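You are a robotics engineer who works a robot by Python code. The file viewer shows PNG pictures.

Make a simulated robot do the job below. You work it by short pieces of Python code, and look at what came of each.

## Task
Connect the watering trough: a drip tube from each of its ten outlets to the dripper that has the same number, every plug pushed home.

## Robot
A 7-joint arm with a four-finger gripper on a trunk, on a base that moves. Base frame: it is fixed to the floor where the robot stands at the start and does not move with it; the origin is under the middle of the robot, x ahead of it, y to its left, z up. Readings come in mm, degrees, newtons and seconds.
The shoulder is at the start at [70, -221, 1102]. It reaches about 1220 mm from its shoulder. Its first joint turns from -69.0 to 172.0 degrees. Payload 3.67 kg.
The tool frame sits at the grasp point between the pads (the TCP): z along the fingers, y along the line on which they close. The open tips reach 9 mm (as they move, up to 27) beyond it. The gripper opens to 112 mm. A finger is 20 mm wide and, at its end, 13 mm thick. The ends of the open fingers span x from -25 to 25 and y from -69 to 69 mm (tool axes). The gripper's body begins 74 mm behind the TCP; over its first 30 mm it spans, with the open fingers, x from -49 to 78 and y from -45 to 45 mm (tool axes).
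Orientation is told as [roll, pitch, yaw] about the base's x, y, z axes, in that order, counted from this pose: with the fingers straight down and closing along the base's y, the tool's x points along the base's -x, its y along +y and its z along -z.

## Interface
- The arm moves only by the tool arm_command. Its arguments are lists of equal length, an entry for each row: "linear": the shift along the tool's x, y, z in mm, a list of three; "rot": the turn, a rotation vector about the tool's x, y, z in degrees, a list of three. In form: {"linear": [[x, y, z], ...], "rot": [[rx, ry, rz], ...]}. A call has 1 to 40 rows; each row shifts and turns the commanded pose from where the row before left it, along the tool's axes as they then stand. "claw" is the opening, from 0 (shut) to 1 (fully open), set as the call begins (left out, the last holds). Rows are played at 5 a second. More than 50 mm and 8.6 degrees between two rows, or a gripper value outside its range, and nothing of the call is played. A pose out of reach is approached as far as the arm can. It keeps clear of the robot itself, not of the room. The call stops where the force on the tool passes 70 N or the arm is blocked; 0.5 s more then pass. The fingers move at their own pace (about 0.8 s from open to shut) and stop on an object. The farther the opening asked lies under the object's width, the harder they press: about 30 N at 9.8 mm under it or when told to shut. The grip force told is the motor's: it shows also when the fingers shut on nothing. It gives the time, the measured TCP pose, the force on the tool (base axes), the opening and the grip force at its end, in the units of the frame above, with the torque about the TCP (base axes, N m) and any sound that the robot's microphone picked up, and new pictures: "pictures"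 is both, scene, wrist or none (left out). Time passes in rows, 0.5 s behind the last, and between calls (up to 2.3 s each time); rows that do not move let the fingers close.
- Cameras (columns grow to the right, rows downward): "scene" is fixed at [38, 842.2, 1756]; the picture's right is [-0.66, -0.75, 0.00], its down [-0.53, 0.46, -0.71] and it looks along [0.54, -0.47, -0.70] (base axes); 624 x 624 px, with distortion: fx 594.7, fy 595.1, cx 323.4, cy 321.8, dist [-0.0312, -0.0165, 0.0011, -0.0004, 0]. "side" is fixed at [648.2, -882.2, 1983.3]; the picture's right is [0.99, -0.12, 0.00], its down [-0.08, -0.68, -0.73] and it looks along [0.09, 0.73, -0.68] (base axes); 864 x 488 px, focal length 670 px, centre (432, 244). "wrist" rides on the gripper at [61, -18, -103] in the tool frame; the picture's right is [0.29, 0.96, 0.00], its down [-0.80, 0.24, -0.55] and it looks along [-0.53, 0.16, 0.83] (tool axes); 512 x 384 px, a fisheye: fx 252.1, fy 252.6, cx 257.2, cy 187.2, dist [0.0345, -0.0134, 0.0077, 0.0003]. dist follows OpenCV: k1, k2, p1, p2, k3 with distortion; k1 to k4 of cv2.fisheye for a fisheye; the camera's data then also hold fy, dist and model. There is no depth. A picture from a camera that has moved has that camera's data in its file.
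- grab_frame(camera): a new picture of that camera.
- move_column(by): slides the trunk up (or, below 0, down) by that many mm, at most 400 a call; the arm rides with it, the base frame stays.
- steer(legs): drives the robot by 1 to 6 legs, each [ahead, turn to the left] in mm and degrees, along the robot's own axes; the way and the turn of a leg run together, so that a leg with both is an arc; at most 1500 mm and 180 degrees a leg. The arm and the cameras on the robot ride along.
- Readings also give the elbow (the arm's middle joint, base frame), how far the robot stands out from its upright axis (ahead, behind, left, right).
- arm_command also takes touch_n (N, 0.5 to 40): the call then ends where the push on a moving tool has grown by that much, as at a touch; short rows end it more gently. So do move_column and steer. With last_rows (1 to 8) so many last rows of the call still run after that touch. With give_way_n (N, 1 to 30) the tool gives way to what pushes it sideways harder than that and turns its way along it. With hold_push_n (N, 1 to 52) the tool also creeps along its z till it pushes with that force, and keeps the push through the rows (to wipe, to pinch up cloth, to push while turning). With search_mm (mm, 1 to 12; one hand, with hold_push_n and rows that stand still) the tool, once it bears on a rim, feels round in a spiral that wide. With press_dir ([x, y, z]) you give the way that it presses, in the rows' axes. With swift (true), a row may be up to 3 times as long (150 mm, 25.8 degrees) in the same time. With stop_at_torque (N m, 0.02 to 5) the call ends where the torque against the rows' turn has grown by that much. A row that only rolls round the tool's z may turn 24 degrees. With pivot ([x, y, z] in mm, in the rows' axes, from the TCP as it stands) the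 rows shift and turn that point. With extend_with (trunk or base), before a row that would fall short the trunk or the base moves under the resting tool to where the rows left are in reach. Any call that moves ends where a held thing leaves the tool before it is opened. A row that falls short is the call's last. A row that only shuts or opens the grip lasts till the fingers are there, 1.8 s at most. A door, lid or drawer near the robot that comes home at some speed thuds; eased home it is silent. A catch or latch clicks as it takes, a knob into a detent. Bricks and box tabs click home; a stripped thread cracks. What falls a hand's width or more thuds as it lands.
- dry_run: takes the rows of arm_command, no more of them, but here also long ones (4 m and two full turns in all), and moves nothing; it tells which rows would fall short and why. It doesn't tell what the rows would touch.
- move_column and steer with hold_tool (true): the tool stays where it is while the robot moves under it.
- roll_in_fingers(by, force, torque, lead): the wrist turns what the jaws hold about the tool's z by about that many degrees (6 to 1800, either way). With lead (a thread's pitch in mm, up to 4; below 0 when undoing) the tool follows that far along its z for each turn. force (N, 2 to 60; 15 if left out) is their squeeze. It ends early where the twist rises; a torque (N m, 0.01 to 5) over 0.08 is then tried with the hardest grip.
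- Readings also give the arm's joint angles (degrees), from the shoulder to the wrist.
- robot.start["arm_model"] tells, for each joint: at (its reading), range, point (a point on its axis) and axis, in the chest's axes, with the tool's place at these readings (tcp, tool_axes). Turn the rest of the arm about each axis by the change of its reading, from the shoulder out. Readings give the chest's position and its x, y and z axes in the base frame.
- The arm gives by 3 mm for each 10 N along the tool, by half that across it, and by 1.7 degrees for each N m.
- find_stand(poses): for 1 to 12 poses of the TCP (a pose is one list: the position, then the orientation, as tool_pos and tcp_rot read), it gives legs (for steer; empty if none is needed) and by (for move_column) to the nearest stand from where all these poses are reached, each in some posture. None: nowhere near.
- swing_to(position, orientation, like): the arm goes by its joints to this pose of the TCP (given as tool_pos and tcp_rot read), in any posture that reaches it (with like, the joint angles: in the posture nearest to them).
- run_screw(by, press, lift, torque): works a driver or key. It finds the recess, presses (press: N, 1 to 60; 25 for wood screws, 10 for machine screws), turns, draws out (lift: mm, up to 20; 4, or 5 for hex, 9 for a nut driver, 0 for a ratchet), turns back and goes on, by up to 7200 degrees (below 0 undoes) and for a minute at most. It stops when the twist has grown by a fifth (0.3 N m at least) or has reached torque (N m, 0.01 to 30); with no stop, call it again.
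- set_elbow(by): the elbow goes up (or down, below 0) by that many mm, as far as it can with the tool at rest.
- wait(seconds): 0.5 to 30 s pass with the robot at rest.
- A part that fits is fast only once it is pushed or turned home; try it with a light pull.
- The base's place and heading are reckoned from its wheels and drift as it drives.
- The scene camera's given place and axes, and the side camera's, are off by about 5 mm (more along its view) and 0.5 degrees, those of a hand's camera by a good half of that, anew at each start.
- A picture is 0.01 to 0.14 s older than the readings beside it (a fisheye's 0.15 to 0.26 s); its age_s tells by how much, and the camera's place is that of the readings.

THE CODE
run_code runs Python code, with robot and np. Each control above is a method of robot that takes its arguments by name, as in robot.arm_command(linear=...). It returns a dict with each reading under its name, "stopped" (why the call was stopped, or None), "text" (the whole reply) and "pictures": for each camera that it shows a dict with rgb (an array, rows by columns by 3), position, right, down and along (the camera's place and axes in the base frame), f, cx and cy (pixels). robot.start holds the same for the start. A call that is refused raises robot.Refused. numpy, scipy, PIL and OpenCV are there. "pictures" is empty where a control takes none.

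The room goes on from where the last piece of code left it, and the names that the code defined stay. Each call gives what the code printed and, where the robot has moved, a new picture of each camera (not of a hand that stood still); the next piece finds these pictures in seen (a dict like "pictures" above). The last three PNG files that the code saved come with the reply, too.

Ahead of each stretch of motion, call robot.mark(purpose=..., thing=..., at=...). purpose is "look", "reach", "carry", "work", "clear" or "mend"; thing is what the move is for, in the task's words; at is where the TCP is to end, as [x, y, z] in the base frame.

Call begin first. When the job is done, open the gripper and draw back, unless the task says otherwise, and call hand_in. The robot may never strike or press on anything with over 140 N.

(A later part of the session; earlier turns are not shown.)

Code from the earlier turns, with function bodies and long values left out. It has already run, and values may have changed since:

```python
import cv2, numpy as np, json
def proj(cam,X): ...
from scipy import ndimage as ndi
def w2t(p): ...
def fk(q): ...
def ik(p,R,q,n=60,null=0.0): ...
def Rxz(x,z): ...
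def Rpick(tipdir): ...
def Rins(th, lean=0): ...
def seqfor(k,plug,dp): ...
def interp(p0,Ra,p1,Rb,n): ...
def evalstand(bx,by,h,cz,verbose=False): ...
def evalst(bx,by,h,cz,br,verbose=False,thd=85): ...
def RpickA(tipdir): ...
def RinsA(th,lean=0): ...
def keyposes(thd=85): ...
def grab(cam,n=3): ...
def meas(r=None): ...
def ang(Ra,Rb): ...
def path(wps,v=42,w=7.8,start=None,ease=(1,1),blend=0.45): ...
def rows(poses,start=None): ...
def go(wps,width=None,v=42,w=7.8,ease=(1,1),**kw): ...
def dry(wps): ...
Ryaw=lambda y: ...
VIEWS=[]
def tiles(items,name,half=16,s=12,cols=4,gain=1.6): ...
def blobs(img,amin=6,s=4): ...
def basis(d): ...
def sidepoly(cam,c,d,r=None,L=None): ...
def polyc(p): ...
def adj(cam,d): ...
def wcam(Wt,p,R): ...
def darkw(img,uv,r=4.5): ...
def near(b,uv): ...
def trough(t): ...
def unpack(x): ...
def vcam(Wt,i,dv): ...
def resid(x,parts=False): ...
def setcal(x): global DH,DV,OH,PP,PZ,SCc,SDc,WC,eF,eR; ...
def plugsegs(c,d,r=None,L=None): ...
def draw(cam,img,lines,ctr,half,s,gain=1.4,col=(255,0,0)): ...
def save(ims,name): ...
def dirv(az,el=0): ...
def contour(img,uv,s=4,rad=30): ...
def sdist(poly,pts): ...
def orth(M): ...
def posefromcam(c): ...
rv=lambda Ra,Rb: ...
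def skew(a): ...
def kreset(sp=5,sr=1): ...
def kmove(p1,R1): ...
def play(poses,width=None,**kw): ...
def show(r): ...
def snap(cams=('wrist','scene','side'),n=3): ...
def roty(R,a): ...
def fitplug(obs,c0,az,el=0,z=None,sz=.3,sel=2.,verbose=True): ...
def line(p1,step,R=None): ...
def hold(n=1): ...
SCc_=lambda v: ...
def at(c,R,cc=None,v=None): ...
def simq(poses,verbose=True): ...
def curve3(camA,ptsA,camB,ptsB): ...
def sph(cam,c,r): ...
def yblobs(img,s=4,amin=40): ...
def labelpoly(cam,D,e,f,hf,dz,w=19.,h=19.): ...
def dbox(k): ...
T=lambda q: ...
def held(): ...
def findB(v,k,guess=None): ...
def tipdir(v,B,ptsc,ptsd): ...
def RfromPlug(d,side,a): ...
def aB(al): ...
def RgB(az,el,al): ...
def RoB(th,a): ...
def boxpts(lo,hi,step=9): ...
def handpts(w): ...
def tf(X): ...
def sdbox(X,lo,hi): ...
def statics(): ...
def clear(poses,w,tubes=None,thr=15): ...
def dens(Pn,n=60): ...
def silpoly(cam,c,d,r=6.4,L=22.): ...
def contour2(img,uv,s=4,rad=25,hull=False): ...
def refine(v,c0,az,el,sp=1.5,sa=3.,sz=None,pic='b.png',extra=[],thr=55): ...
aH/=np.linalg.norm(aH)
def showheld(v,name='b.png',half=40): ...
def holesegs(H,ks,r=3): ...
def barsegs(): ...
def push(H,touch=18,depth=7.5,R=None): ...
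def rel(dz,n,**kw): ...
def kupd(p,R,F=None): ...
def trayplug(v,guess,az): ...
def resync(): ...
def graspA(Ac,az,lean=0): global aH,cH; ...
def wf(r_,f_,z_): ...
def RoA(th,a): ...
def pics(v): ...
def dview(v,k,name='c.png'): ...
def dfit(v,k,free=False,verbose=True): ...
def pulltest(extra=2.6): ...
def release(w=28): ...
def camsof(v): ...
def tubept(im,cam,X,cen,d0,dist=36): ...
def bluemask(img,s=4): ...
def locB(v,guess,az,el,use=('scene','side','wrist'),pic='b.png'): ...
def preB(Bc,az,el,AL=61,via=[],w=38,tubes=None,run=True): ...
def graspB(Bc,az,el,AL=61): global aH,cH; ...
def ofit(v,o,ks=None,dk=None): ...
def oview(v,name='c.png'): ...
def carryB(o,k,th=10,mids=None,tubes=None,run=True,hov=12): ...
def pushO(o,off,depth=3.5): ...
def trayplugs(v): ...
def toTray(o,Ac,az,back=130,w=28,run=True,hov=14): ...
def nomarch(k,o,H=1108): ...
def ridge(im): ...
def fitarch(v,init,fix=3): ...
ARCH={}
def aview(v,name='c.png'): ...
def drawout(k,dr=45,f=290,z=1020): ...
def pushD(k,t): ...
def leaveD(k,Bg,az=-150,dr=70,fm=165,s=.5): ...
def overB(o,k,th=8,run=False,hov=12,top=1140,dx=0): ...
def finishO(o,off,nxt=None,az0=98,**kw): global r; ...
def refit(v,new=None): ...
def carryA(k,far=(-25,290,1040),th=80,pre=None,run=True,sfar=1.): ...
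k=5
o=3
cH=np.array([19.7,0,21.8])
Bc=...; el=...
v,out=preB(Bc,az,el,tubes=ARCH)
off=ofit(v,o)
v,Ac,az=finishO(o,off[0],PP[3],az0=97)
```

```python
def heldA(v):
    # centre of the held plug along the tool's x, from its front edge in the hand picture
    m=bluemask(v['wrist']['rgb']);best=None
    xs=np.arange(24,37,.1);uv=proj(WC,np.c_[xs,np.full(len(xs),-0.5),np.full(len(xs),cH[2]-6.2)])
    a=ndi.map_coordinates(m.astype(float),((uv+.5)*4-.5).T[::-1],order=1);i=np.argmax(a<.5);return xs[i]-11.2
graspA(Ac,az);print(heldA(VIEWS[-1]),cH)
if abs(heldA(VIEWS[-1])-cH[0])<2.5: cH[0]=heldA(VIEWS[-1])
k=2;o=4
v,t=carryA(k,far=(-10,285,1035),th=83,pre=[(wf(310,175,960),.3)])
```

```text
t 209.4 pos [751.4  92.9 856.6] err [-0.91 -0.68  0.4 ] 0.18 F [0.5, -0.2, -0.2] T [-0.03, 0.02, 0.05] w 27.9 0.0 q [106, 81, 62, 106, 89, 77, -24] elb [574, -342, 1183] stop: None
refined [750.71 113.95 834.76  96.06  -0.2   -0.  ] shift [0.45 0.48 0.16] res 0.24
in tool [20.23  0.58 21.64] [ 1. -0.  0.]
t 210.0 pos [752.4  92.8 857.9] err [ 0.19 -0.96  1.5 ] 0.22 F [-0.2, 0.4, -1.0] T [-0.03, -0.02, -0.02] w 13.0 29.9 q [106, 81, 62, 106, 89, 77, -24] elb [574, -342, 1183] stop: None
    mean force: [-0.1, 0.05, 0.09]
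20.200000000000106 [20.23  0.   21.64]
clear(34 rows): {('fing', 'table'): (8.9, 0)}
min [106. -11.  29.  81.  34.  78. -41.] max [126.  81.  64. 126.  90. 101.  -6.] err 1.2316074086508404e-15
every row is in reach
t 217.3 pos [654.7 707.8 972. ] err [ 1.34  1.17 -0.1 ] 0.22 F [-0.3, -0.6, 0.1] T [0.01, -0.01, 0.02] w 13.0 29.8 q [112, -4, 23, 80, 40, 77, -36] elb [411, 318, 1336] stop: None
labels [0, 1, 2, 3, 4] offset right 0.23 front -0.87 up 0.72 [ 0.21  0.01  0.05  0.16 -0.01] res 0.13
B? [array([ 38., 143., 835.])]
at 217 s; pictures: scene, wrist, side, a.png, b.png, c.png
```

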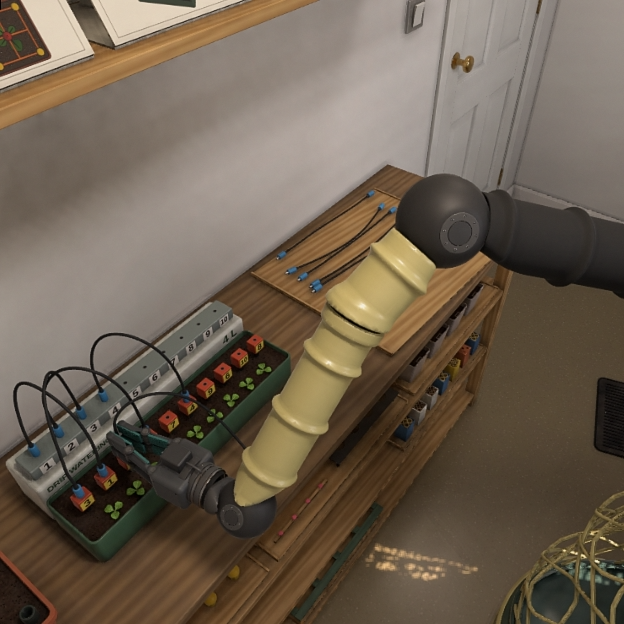

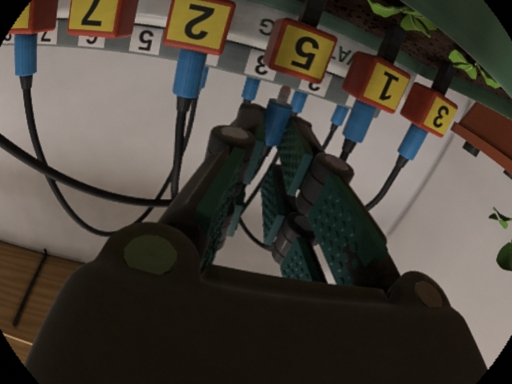

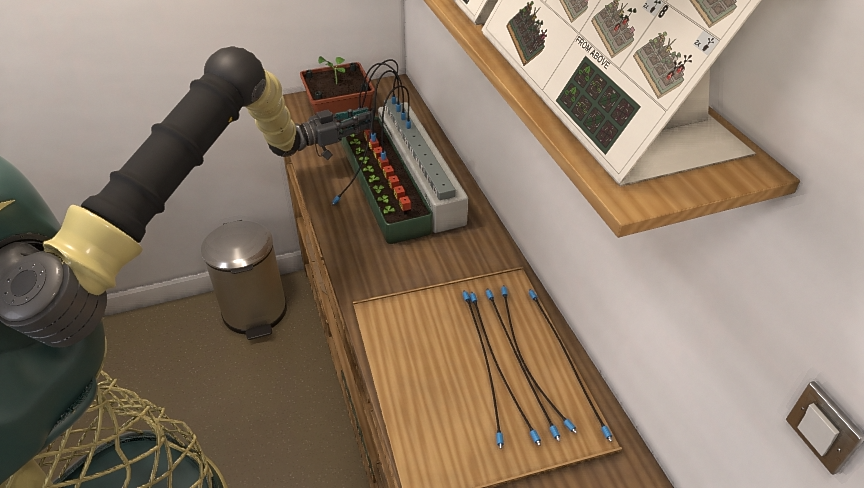

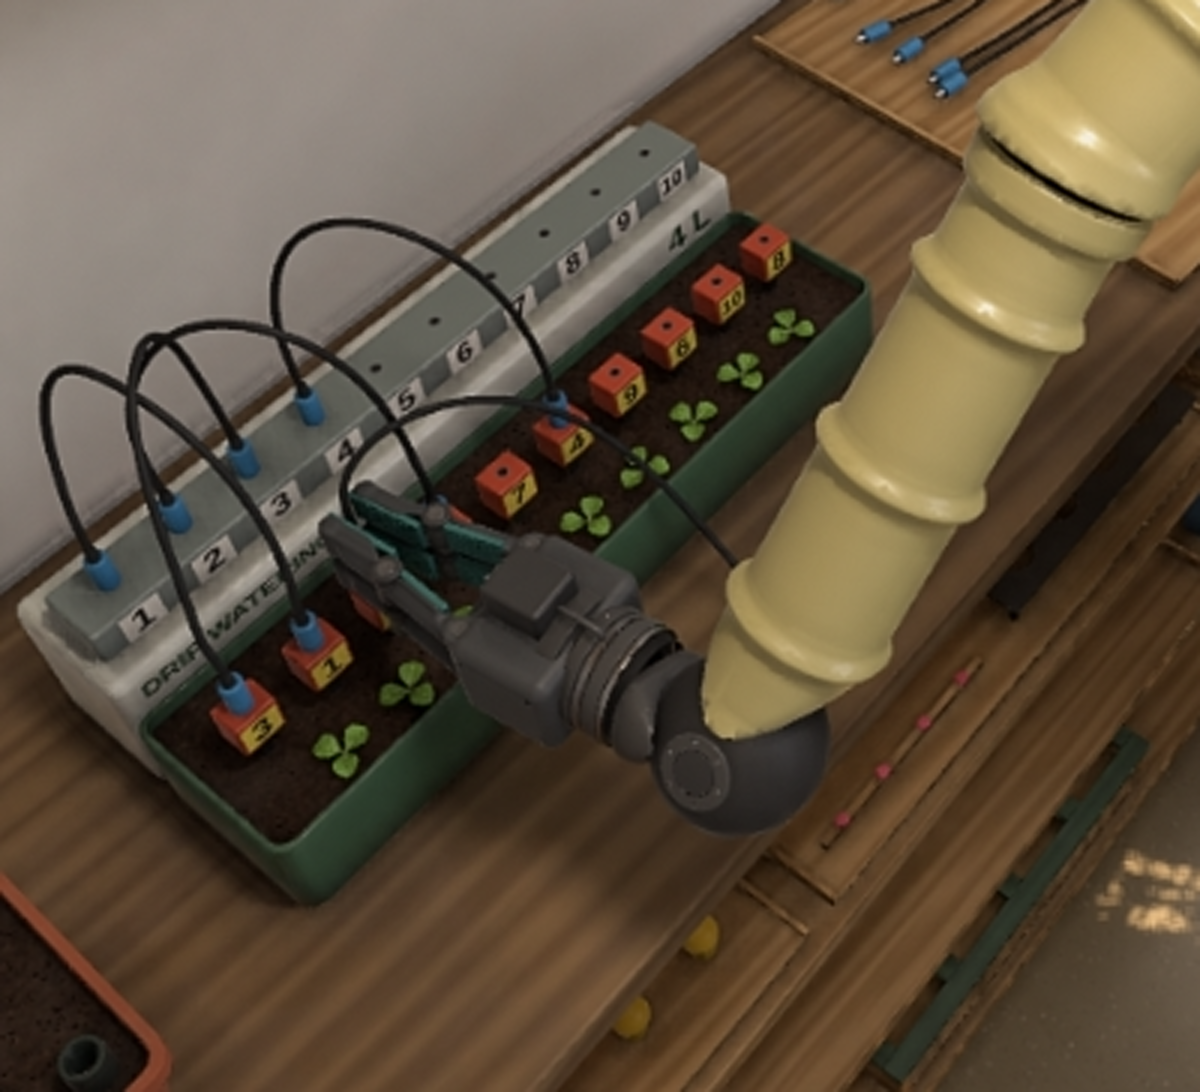

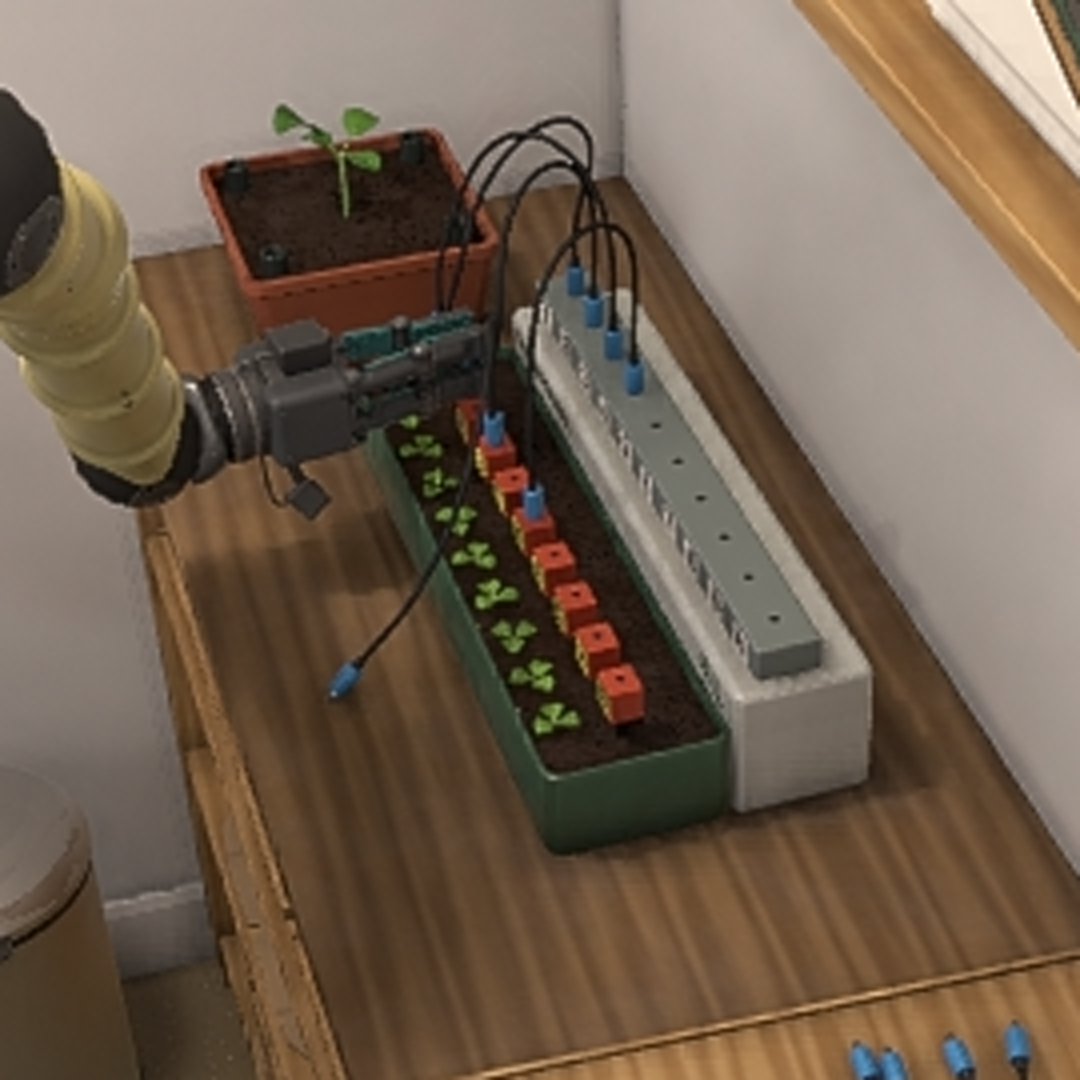

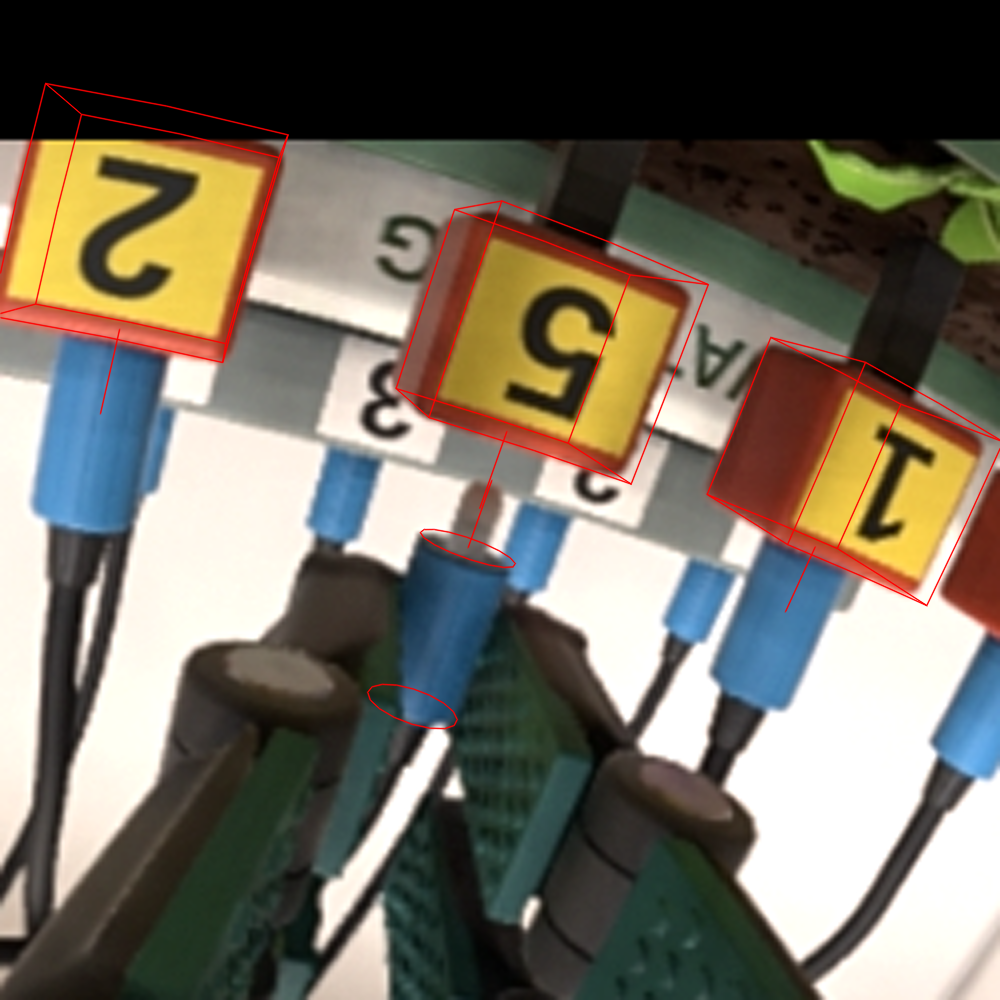

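```python
if pushD(k,t):
    r=pulltest(2.4)
    v,(Bc,az,el)=leaveD(k,wf(40,143,835),-165)
    print(Bc,az,el,tf(Bc))
```

```text
t 220.2 pos [653.  706.4 955.2] err [-1.14 -0.59  5.91] 0.93 F [0.4, -1.7, 15.3] T [0.02, -0.24, 0.0] w 13.0 29.6 q [110, -5, 22, 80, 39, 78, -35] elb [410, 324, 1318] stop: None
    heard: snap
plug centre: right 0.4 front 0.9 up 9.7 F right 1.7 front -0.0 up 15.3
t 221.1 pos [653.6 705.4 956.5] err [-0.54 -1.59 -1.1 ] 0.35 F [-0.9, 0.6, -3.7] T [-0.01, 0.05, 0.01] w 13.0 29.6 q [110, -4, 23, 80, 39, 78, -35] elb [415, 321, 1322] stop: None
pull 3.7 N, rose 1.3
t 221.9 pos [653.8 705.7 957.6] err [-0.34 -1.2  -0.04] 0.42 F [0.1, 1.2, -1.5] T [0.0, -0.02, 0.04] w 27.8 0.0 q [111, -4, 23, 80, 39, 78, -36] elb [419, 318, 1326] stop: None
    mean force: [-0.05, 0.32, -1.54]
clear(14 rows): {('fing', 'd1'): (10.1, 0), ('fing', 'd2'): (7.5, 0), ('fing', 'd3'): (8.4, 0), ('fing', 'plugD1'): (12.7, 0), ('fing', 'plugD3'): (9.7, 1), ('fing', 'plugD2'): (7.1, 1), ('fing', 0): (14.4, 0), ('fing', 1): (12.6, 1)}
min [111.  -4.  24.  81.  38.  79. -36.] max [114.   7.  51.  86.  81.  98.   9.] err 1.1605531350748303e-15
t 224.9 pos [526.6 610.7 999.2] err [-0.89  0.48 -0.8 ] 0.36 F [0.4, 1.0, -0.7] T [0.01, 0.01, -0.02] w 27.8 0.1 q [111, 9, 55, 86, 77, 100, 9] elb [486, 249, 1340] stop: None
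seen by ['side', 'wrist'] [ 564.52  530.83  833.8  -170.63  -43.78    0.94   -0.57   -1.72   -0.5 ] trough coords [ 40.53 145.75 833.8 ] tip z 819.961416853346
[564.52 530.83 833.8 ] -170.62565638791767 -43.781792684446955 [ 40.53 145.75 833.8 ]
at 225 s; pictures: scene, wrist, side, a.png, b.png, c.png
```

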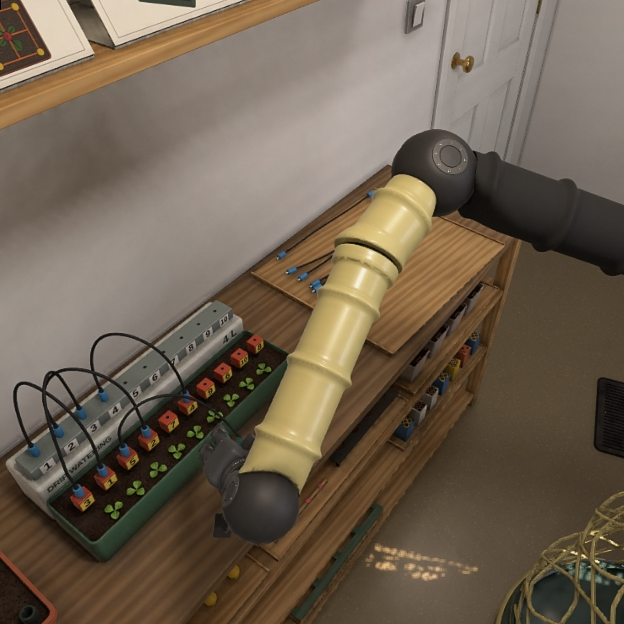

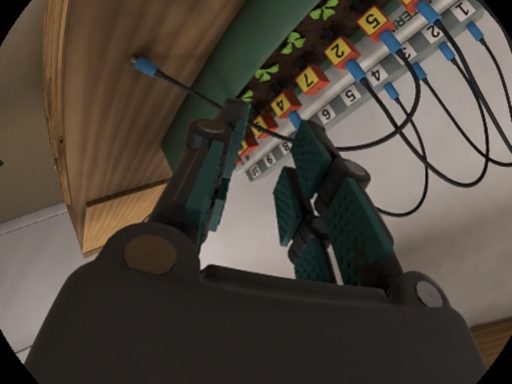

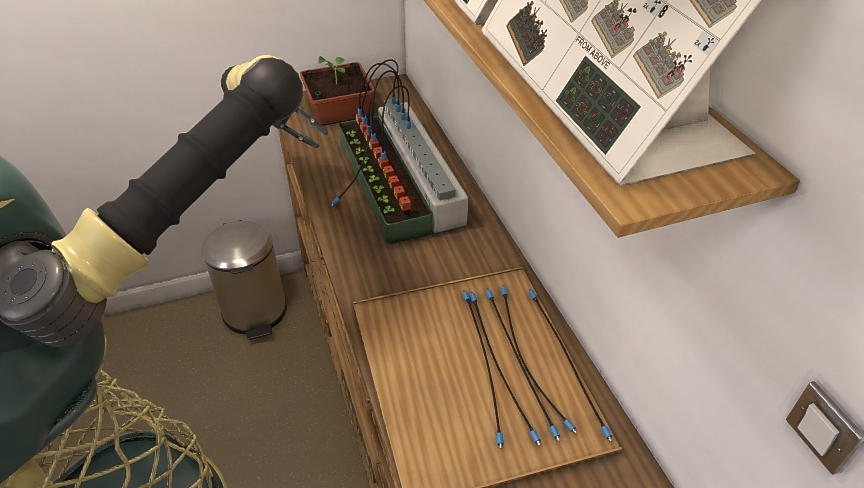

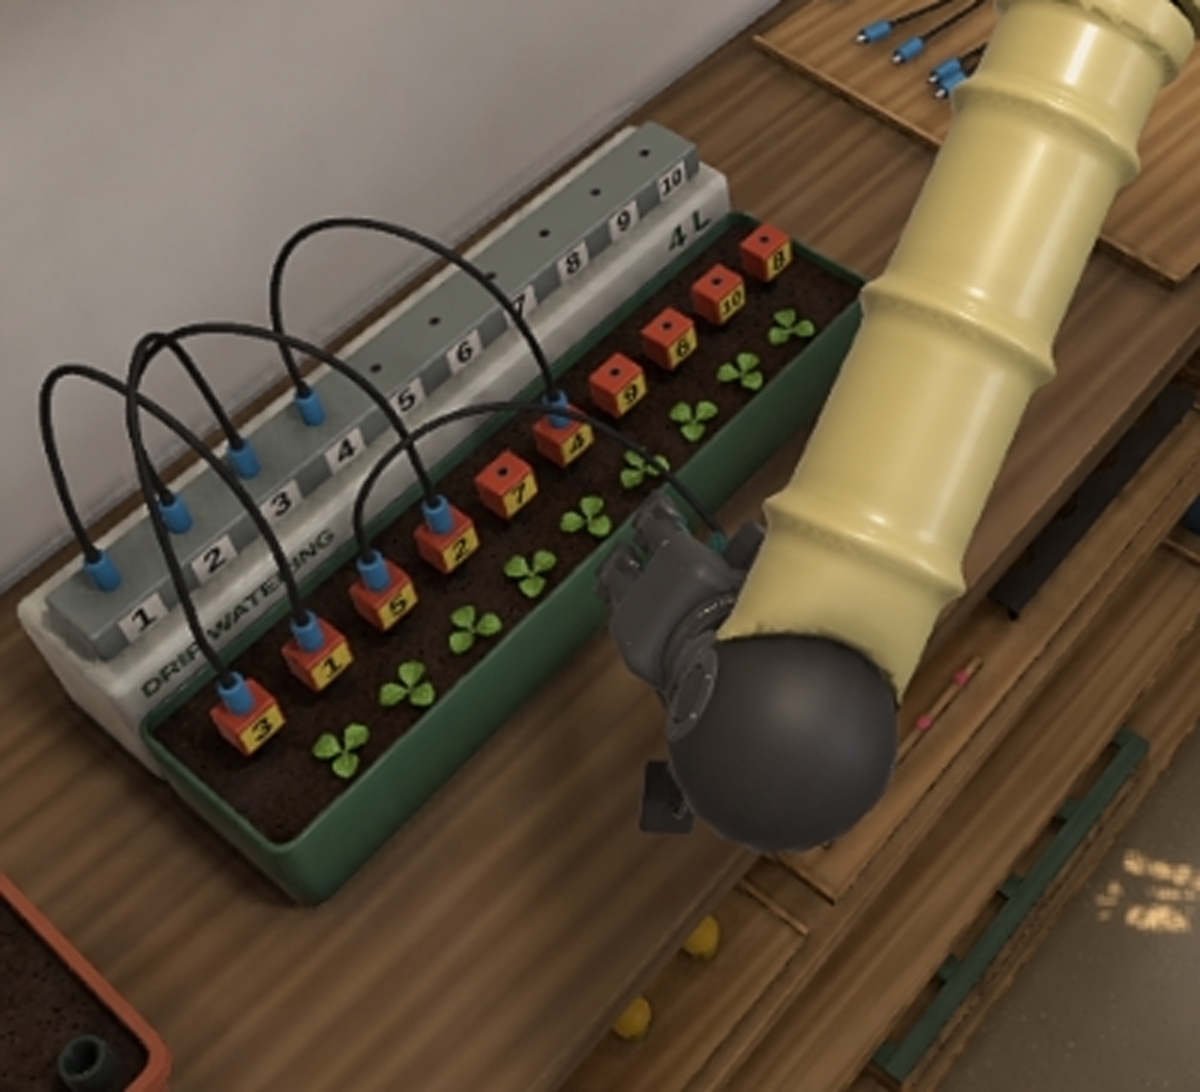

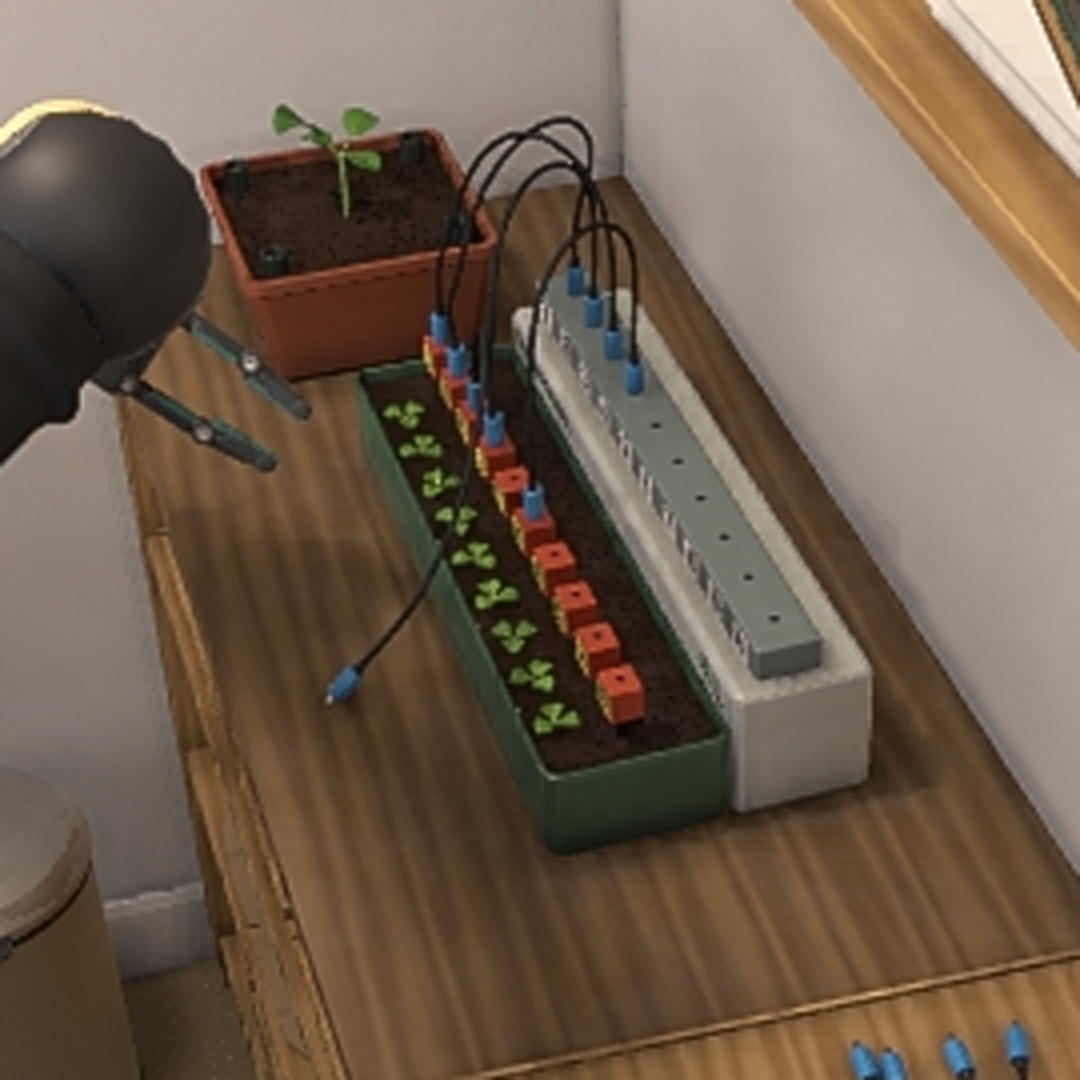

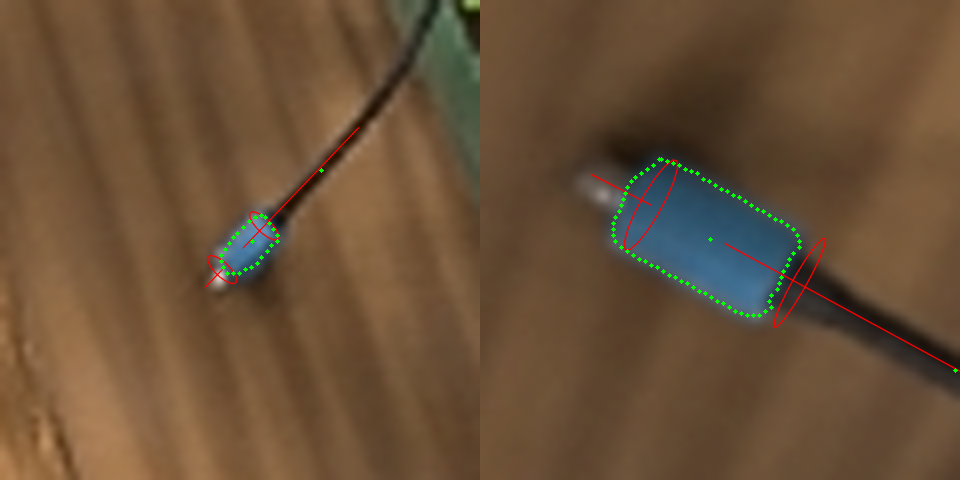

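```python
v,out=preB(Bc,az,el,tubes=ARCH)
print(out, np.linalg.norm(out[0]-Bc))
if np.linalg.norm(out[0]-Bc)<4:
    graspB(*out)
    overB(o,k)
```

```text
clear(19 rows): {('fing', 'table'): (7.6, 19)}
min [109.   8.  52.  85.  78.  64.  11.] max [113.  29.  54.  98.  96.  99. 103.] err 1.1368683772161603e-15
t 229.2 pos [575.6 530.5 872.9] err [ 0.41 -2.09 -0.26] 0.24 F [0.1, 0.2, 0.0] T [-0.01, 0.0, -0.01] w 37.5 0.1 q [102, 33, 63, 95, 83, 72, 102] elb [611, 81, 1252] stop: None
refined [ 568.74  531.29  833.69 -168.05  -42.87   -0.16] shift [ 4.23  0.46 -0.11] res 0.3
in tool [-16.59  -0.53  36.49] [-0.88  0.03  0.47]
(array([568.74, 531.29, 833.69]), np.float64(-168.0500401840562), np.float64(-42.872897142749444)) 4.255207115266183
at 229 s; pictures: scene, wrist, side, b.png
```

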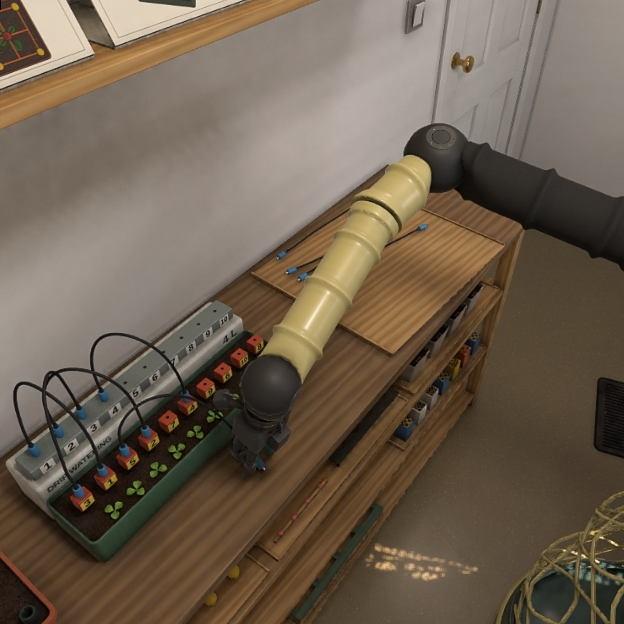

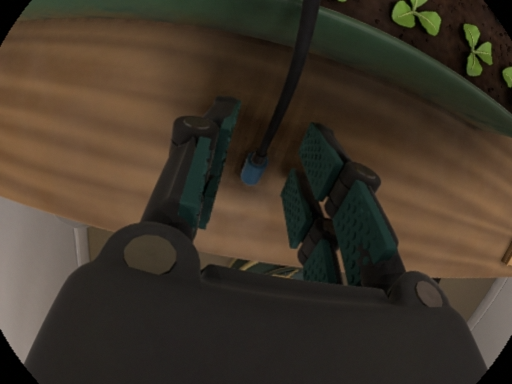

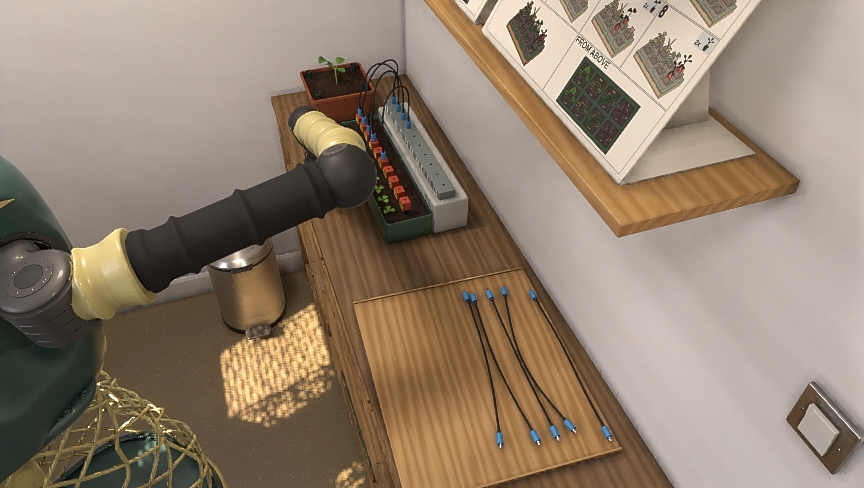

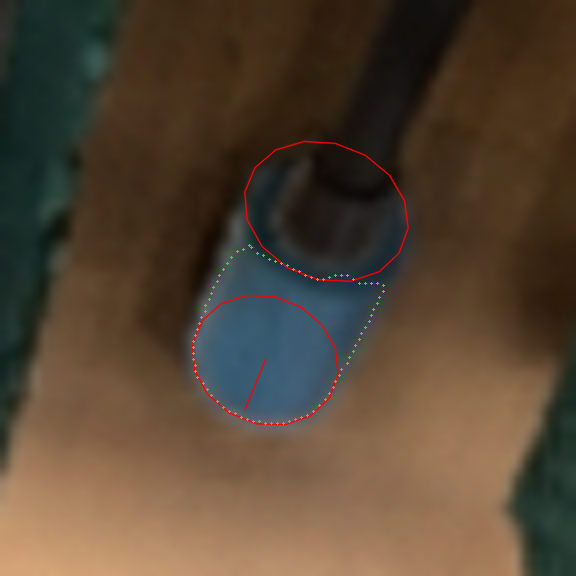

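```python
graspB(*out)
overB(o,k)
```

```text
t 230.1 pos [584.2 533.8 858.9] err [ 1.22 -0.5  -1.36] 0.42 F [-1.5, 0.5, 0.2] T [0.01, 0.01, 0.02] w 24.9 0.0 q [101, 33, 63, 94, 84, 70, 98] elb [612, 76, 1245] stop: None
refined [ 570.19  530.41  833.44 -167.35  -43.76   -0.95] shift [ 1.44 -0.88 -0.25] res 0.49
in tool [-19.62   1.25  22.39] [-0.87  0.01  0.5 ]
t 230.6 pos [582.2 534.3 859.4] err [-1.13 -0.11 -0.48] 0.3 F [0.2, 0.4, 0.2] T [-0.03, -0.01, 0.03] w 13.0 30.4 q [101, 33, 63, 94, 84, 70, 98] elb [612, 76, 1245] stop: None
    mean force: [0.04, 0.04, 0.28]
clear(27 rows): {('fing', 'table'): (6.7, 0), ('fing', 'bar'): (4.1, 27), ('fing', 'plugO3'): (20.1, 27), ('fing', 3): (19.8, 27)}
min [ 82.  32.  63.  65.  84.  36. -39.] max [112.  47.  97.  95. 118.  76.  98.] err 1.5158245029548805e-15
max span 242.3208122698913
every row is in reach
at 231 s; pictures: scene, wrist, side, c.png
```

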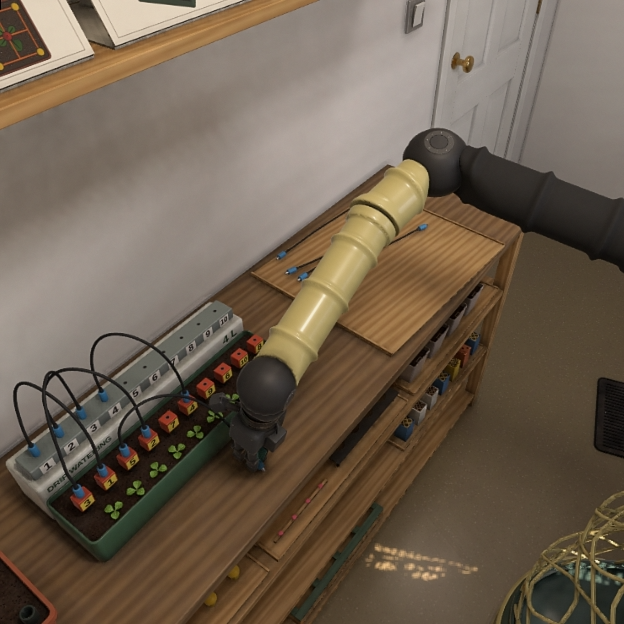

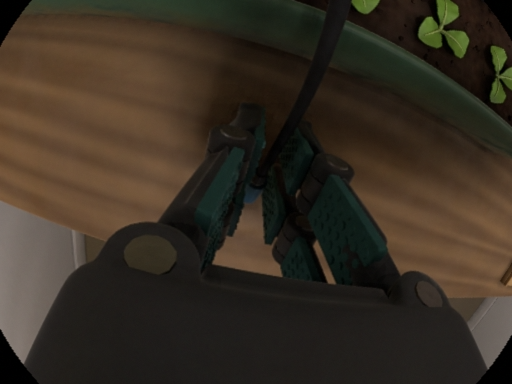

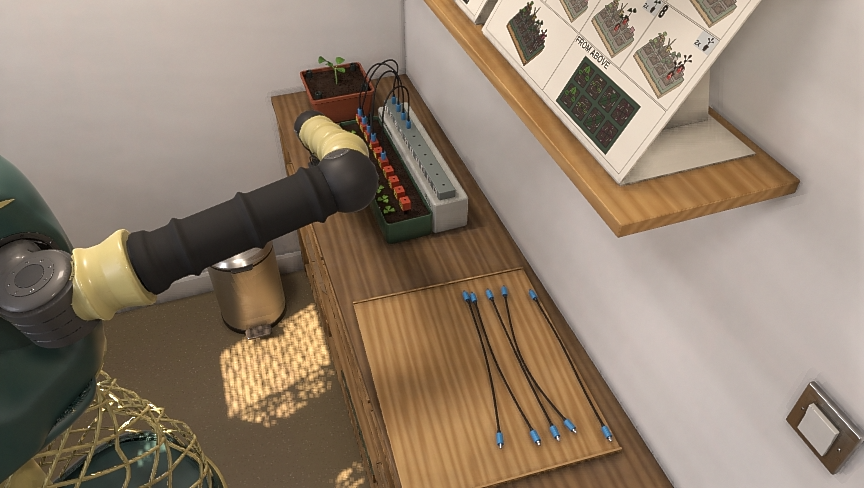

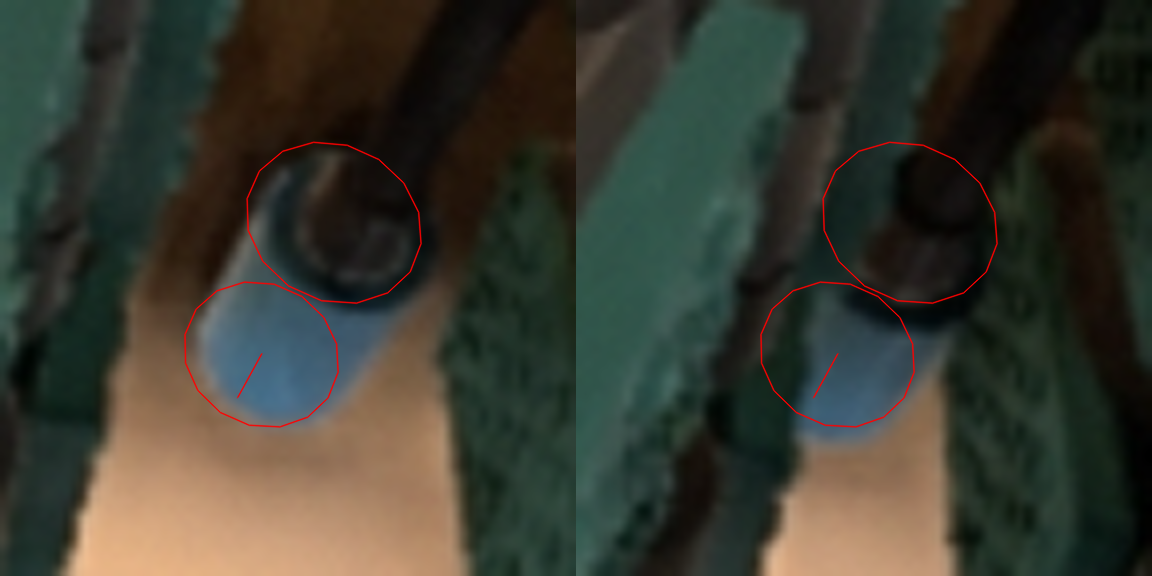

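```python
print(cH,aH)
v,RO=overB(o,k,run=True); off=ofit(v,o); print(off)
```

```text
[-19.62   0.    22.39] [-0.87  0.    0.5 ]
clear(27 rows): {('fing', 'table'): (6.7, 0), ('fing', 'bar'): (4.1, 27), ('fing', 'plugO3'): (20.1, 27), ('fing', 3): (19.8, 27)}
min [ 82.  32.  63.  65.  84.  36. -39.] max [112.  47.  97.  95. 118.  76.  98.] err 1.5158245029548805e-15
max span 242.3208122698913
t 236.3 pos [ 797.3  623.8 1001.3] err [ 0.58 -0.63 -0.63] 0.24 F [0.2, 1.2, 1.3] T [0.04, 0.02, 0.0] w 13.0 29.7 q [82, 44, 97, 70, 116, 36, -38] elb [635, -18, 1122] stop: None
O 5 pix [242.77 250.16] offset right -0.28 front -1.12
[array([1.03, 0.51, 0.  ])]
at 236 s; pictures: scene, wrist, side, a.png, b.png, c.png
```

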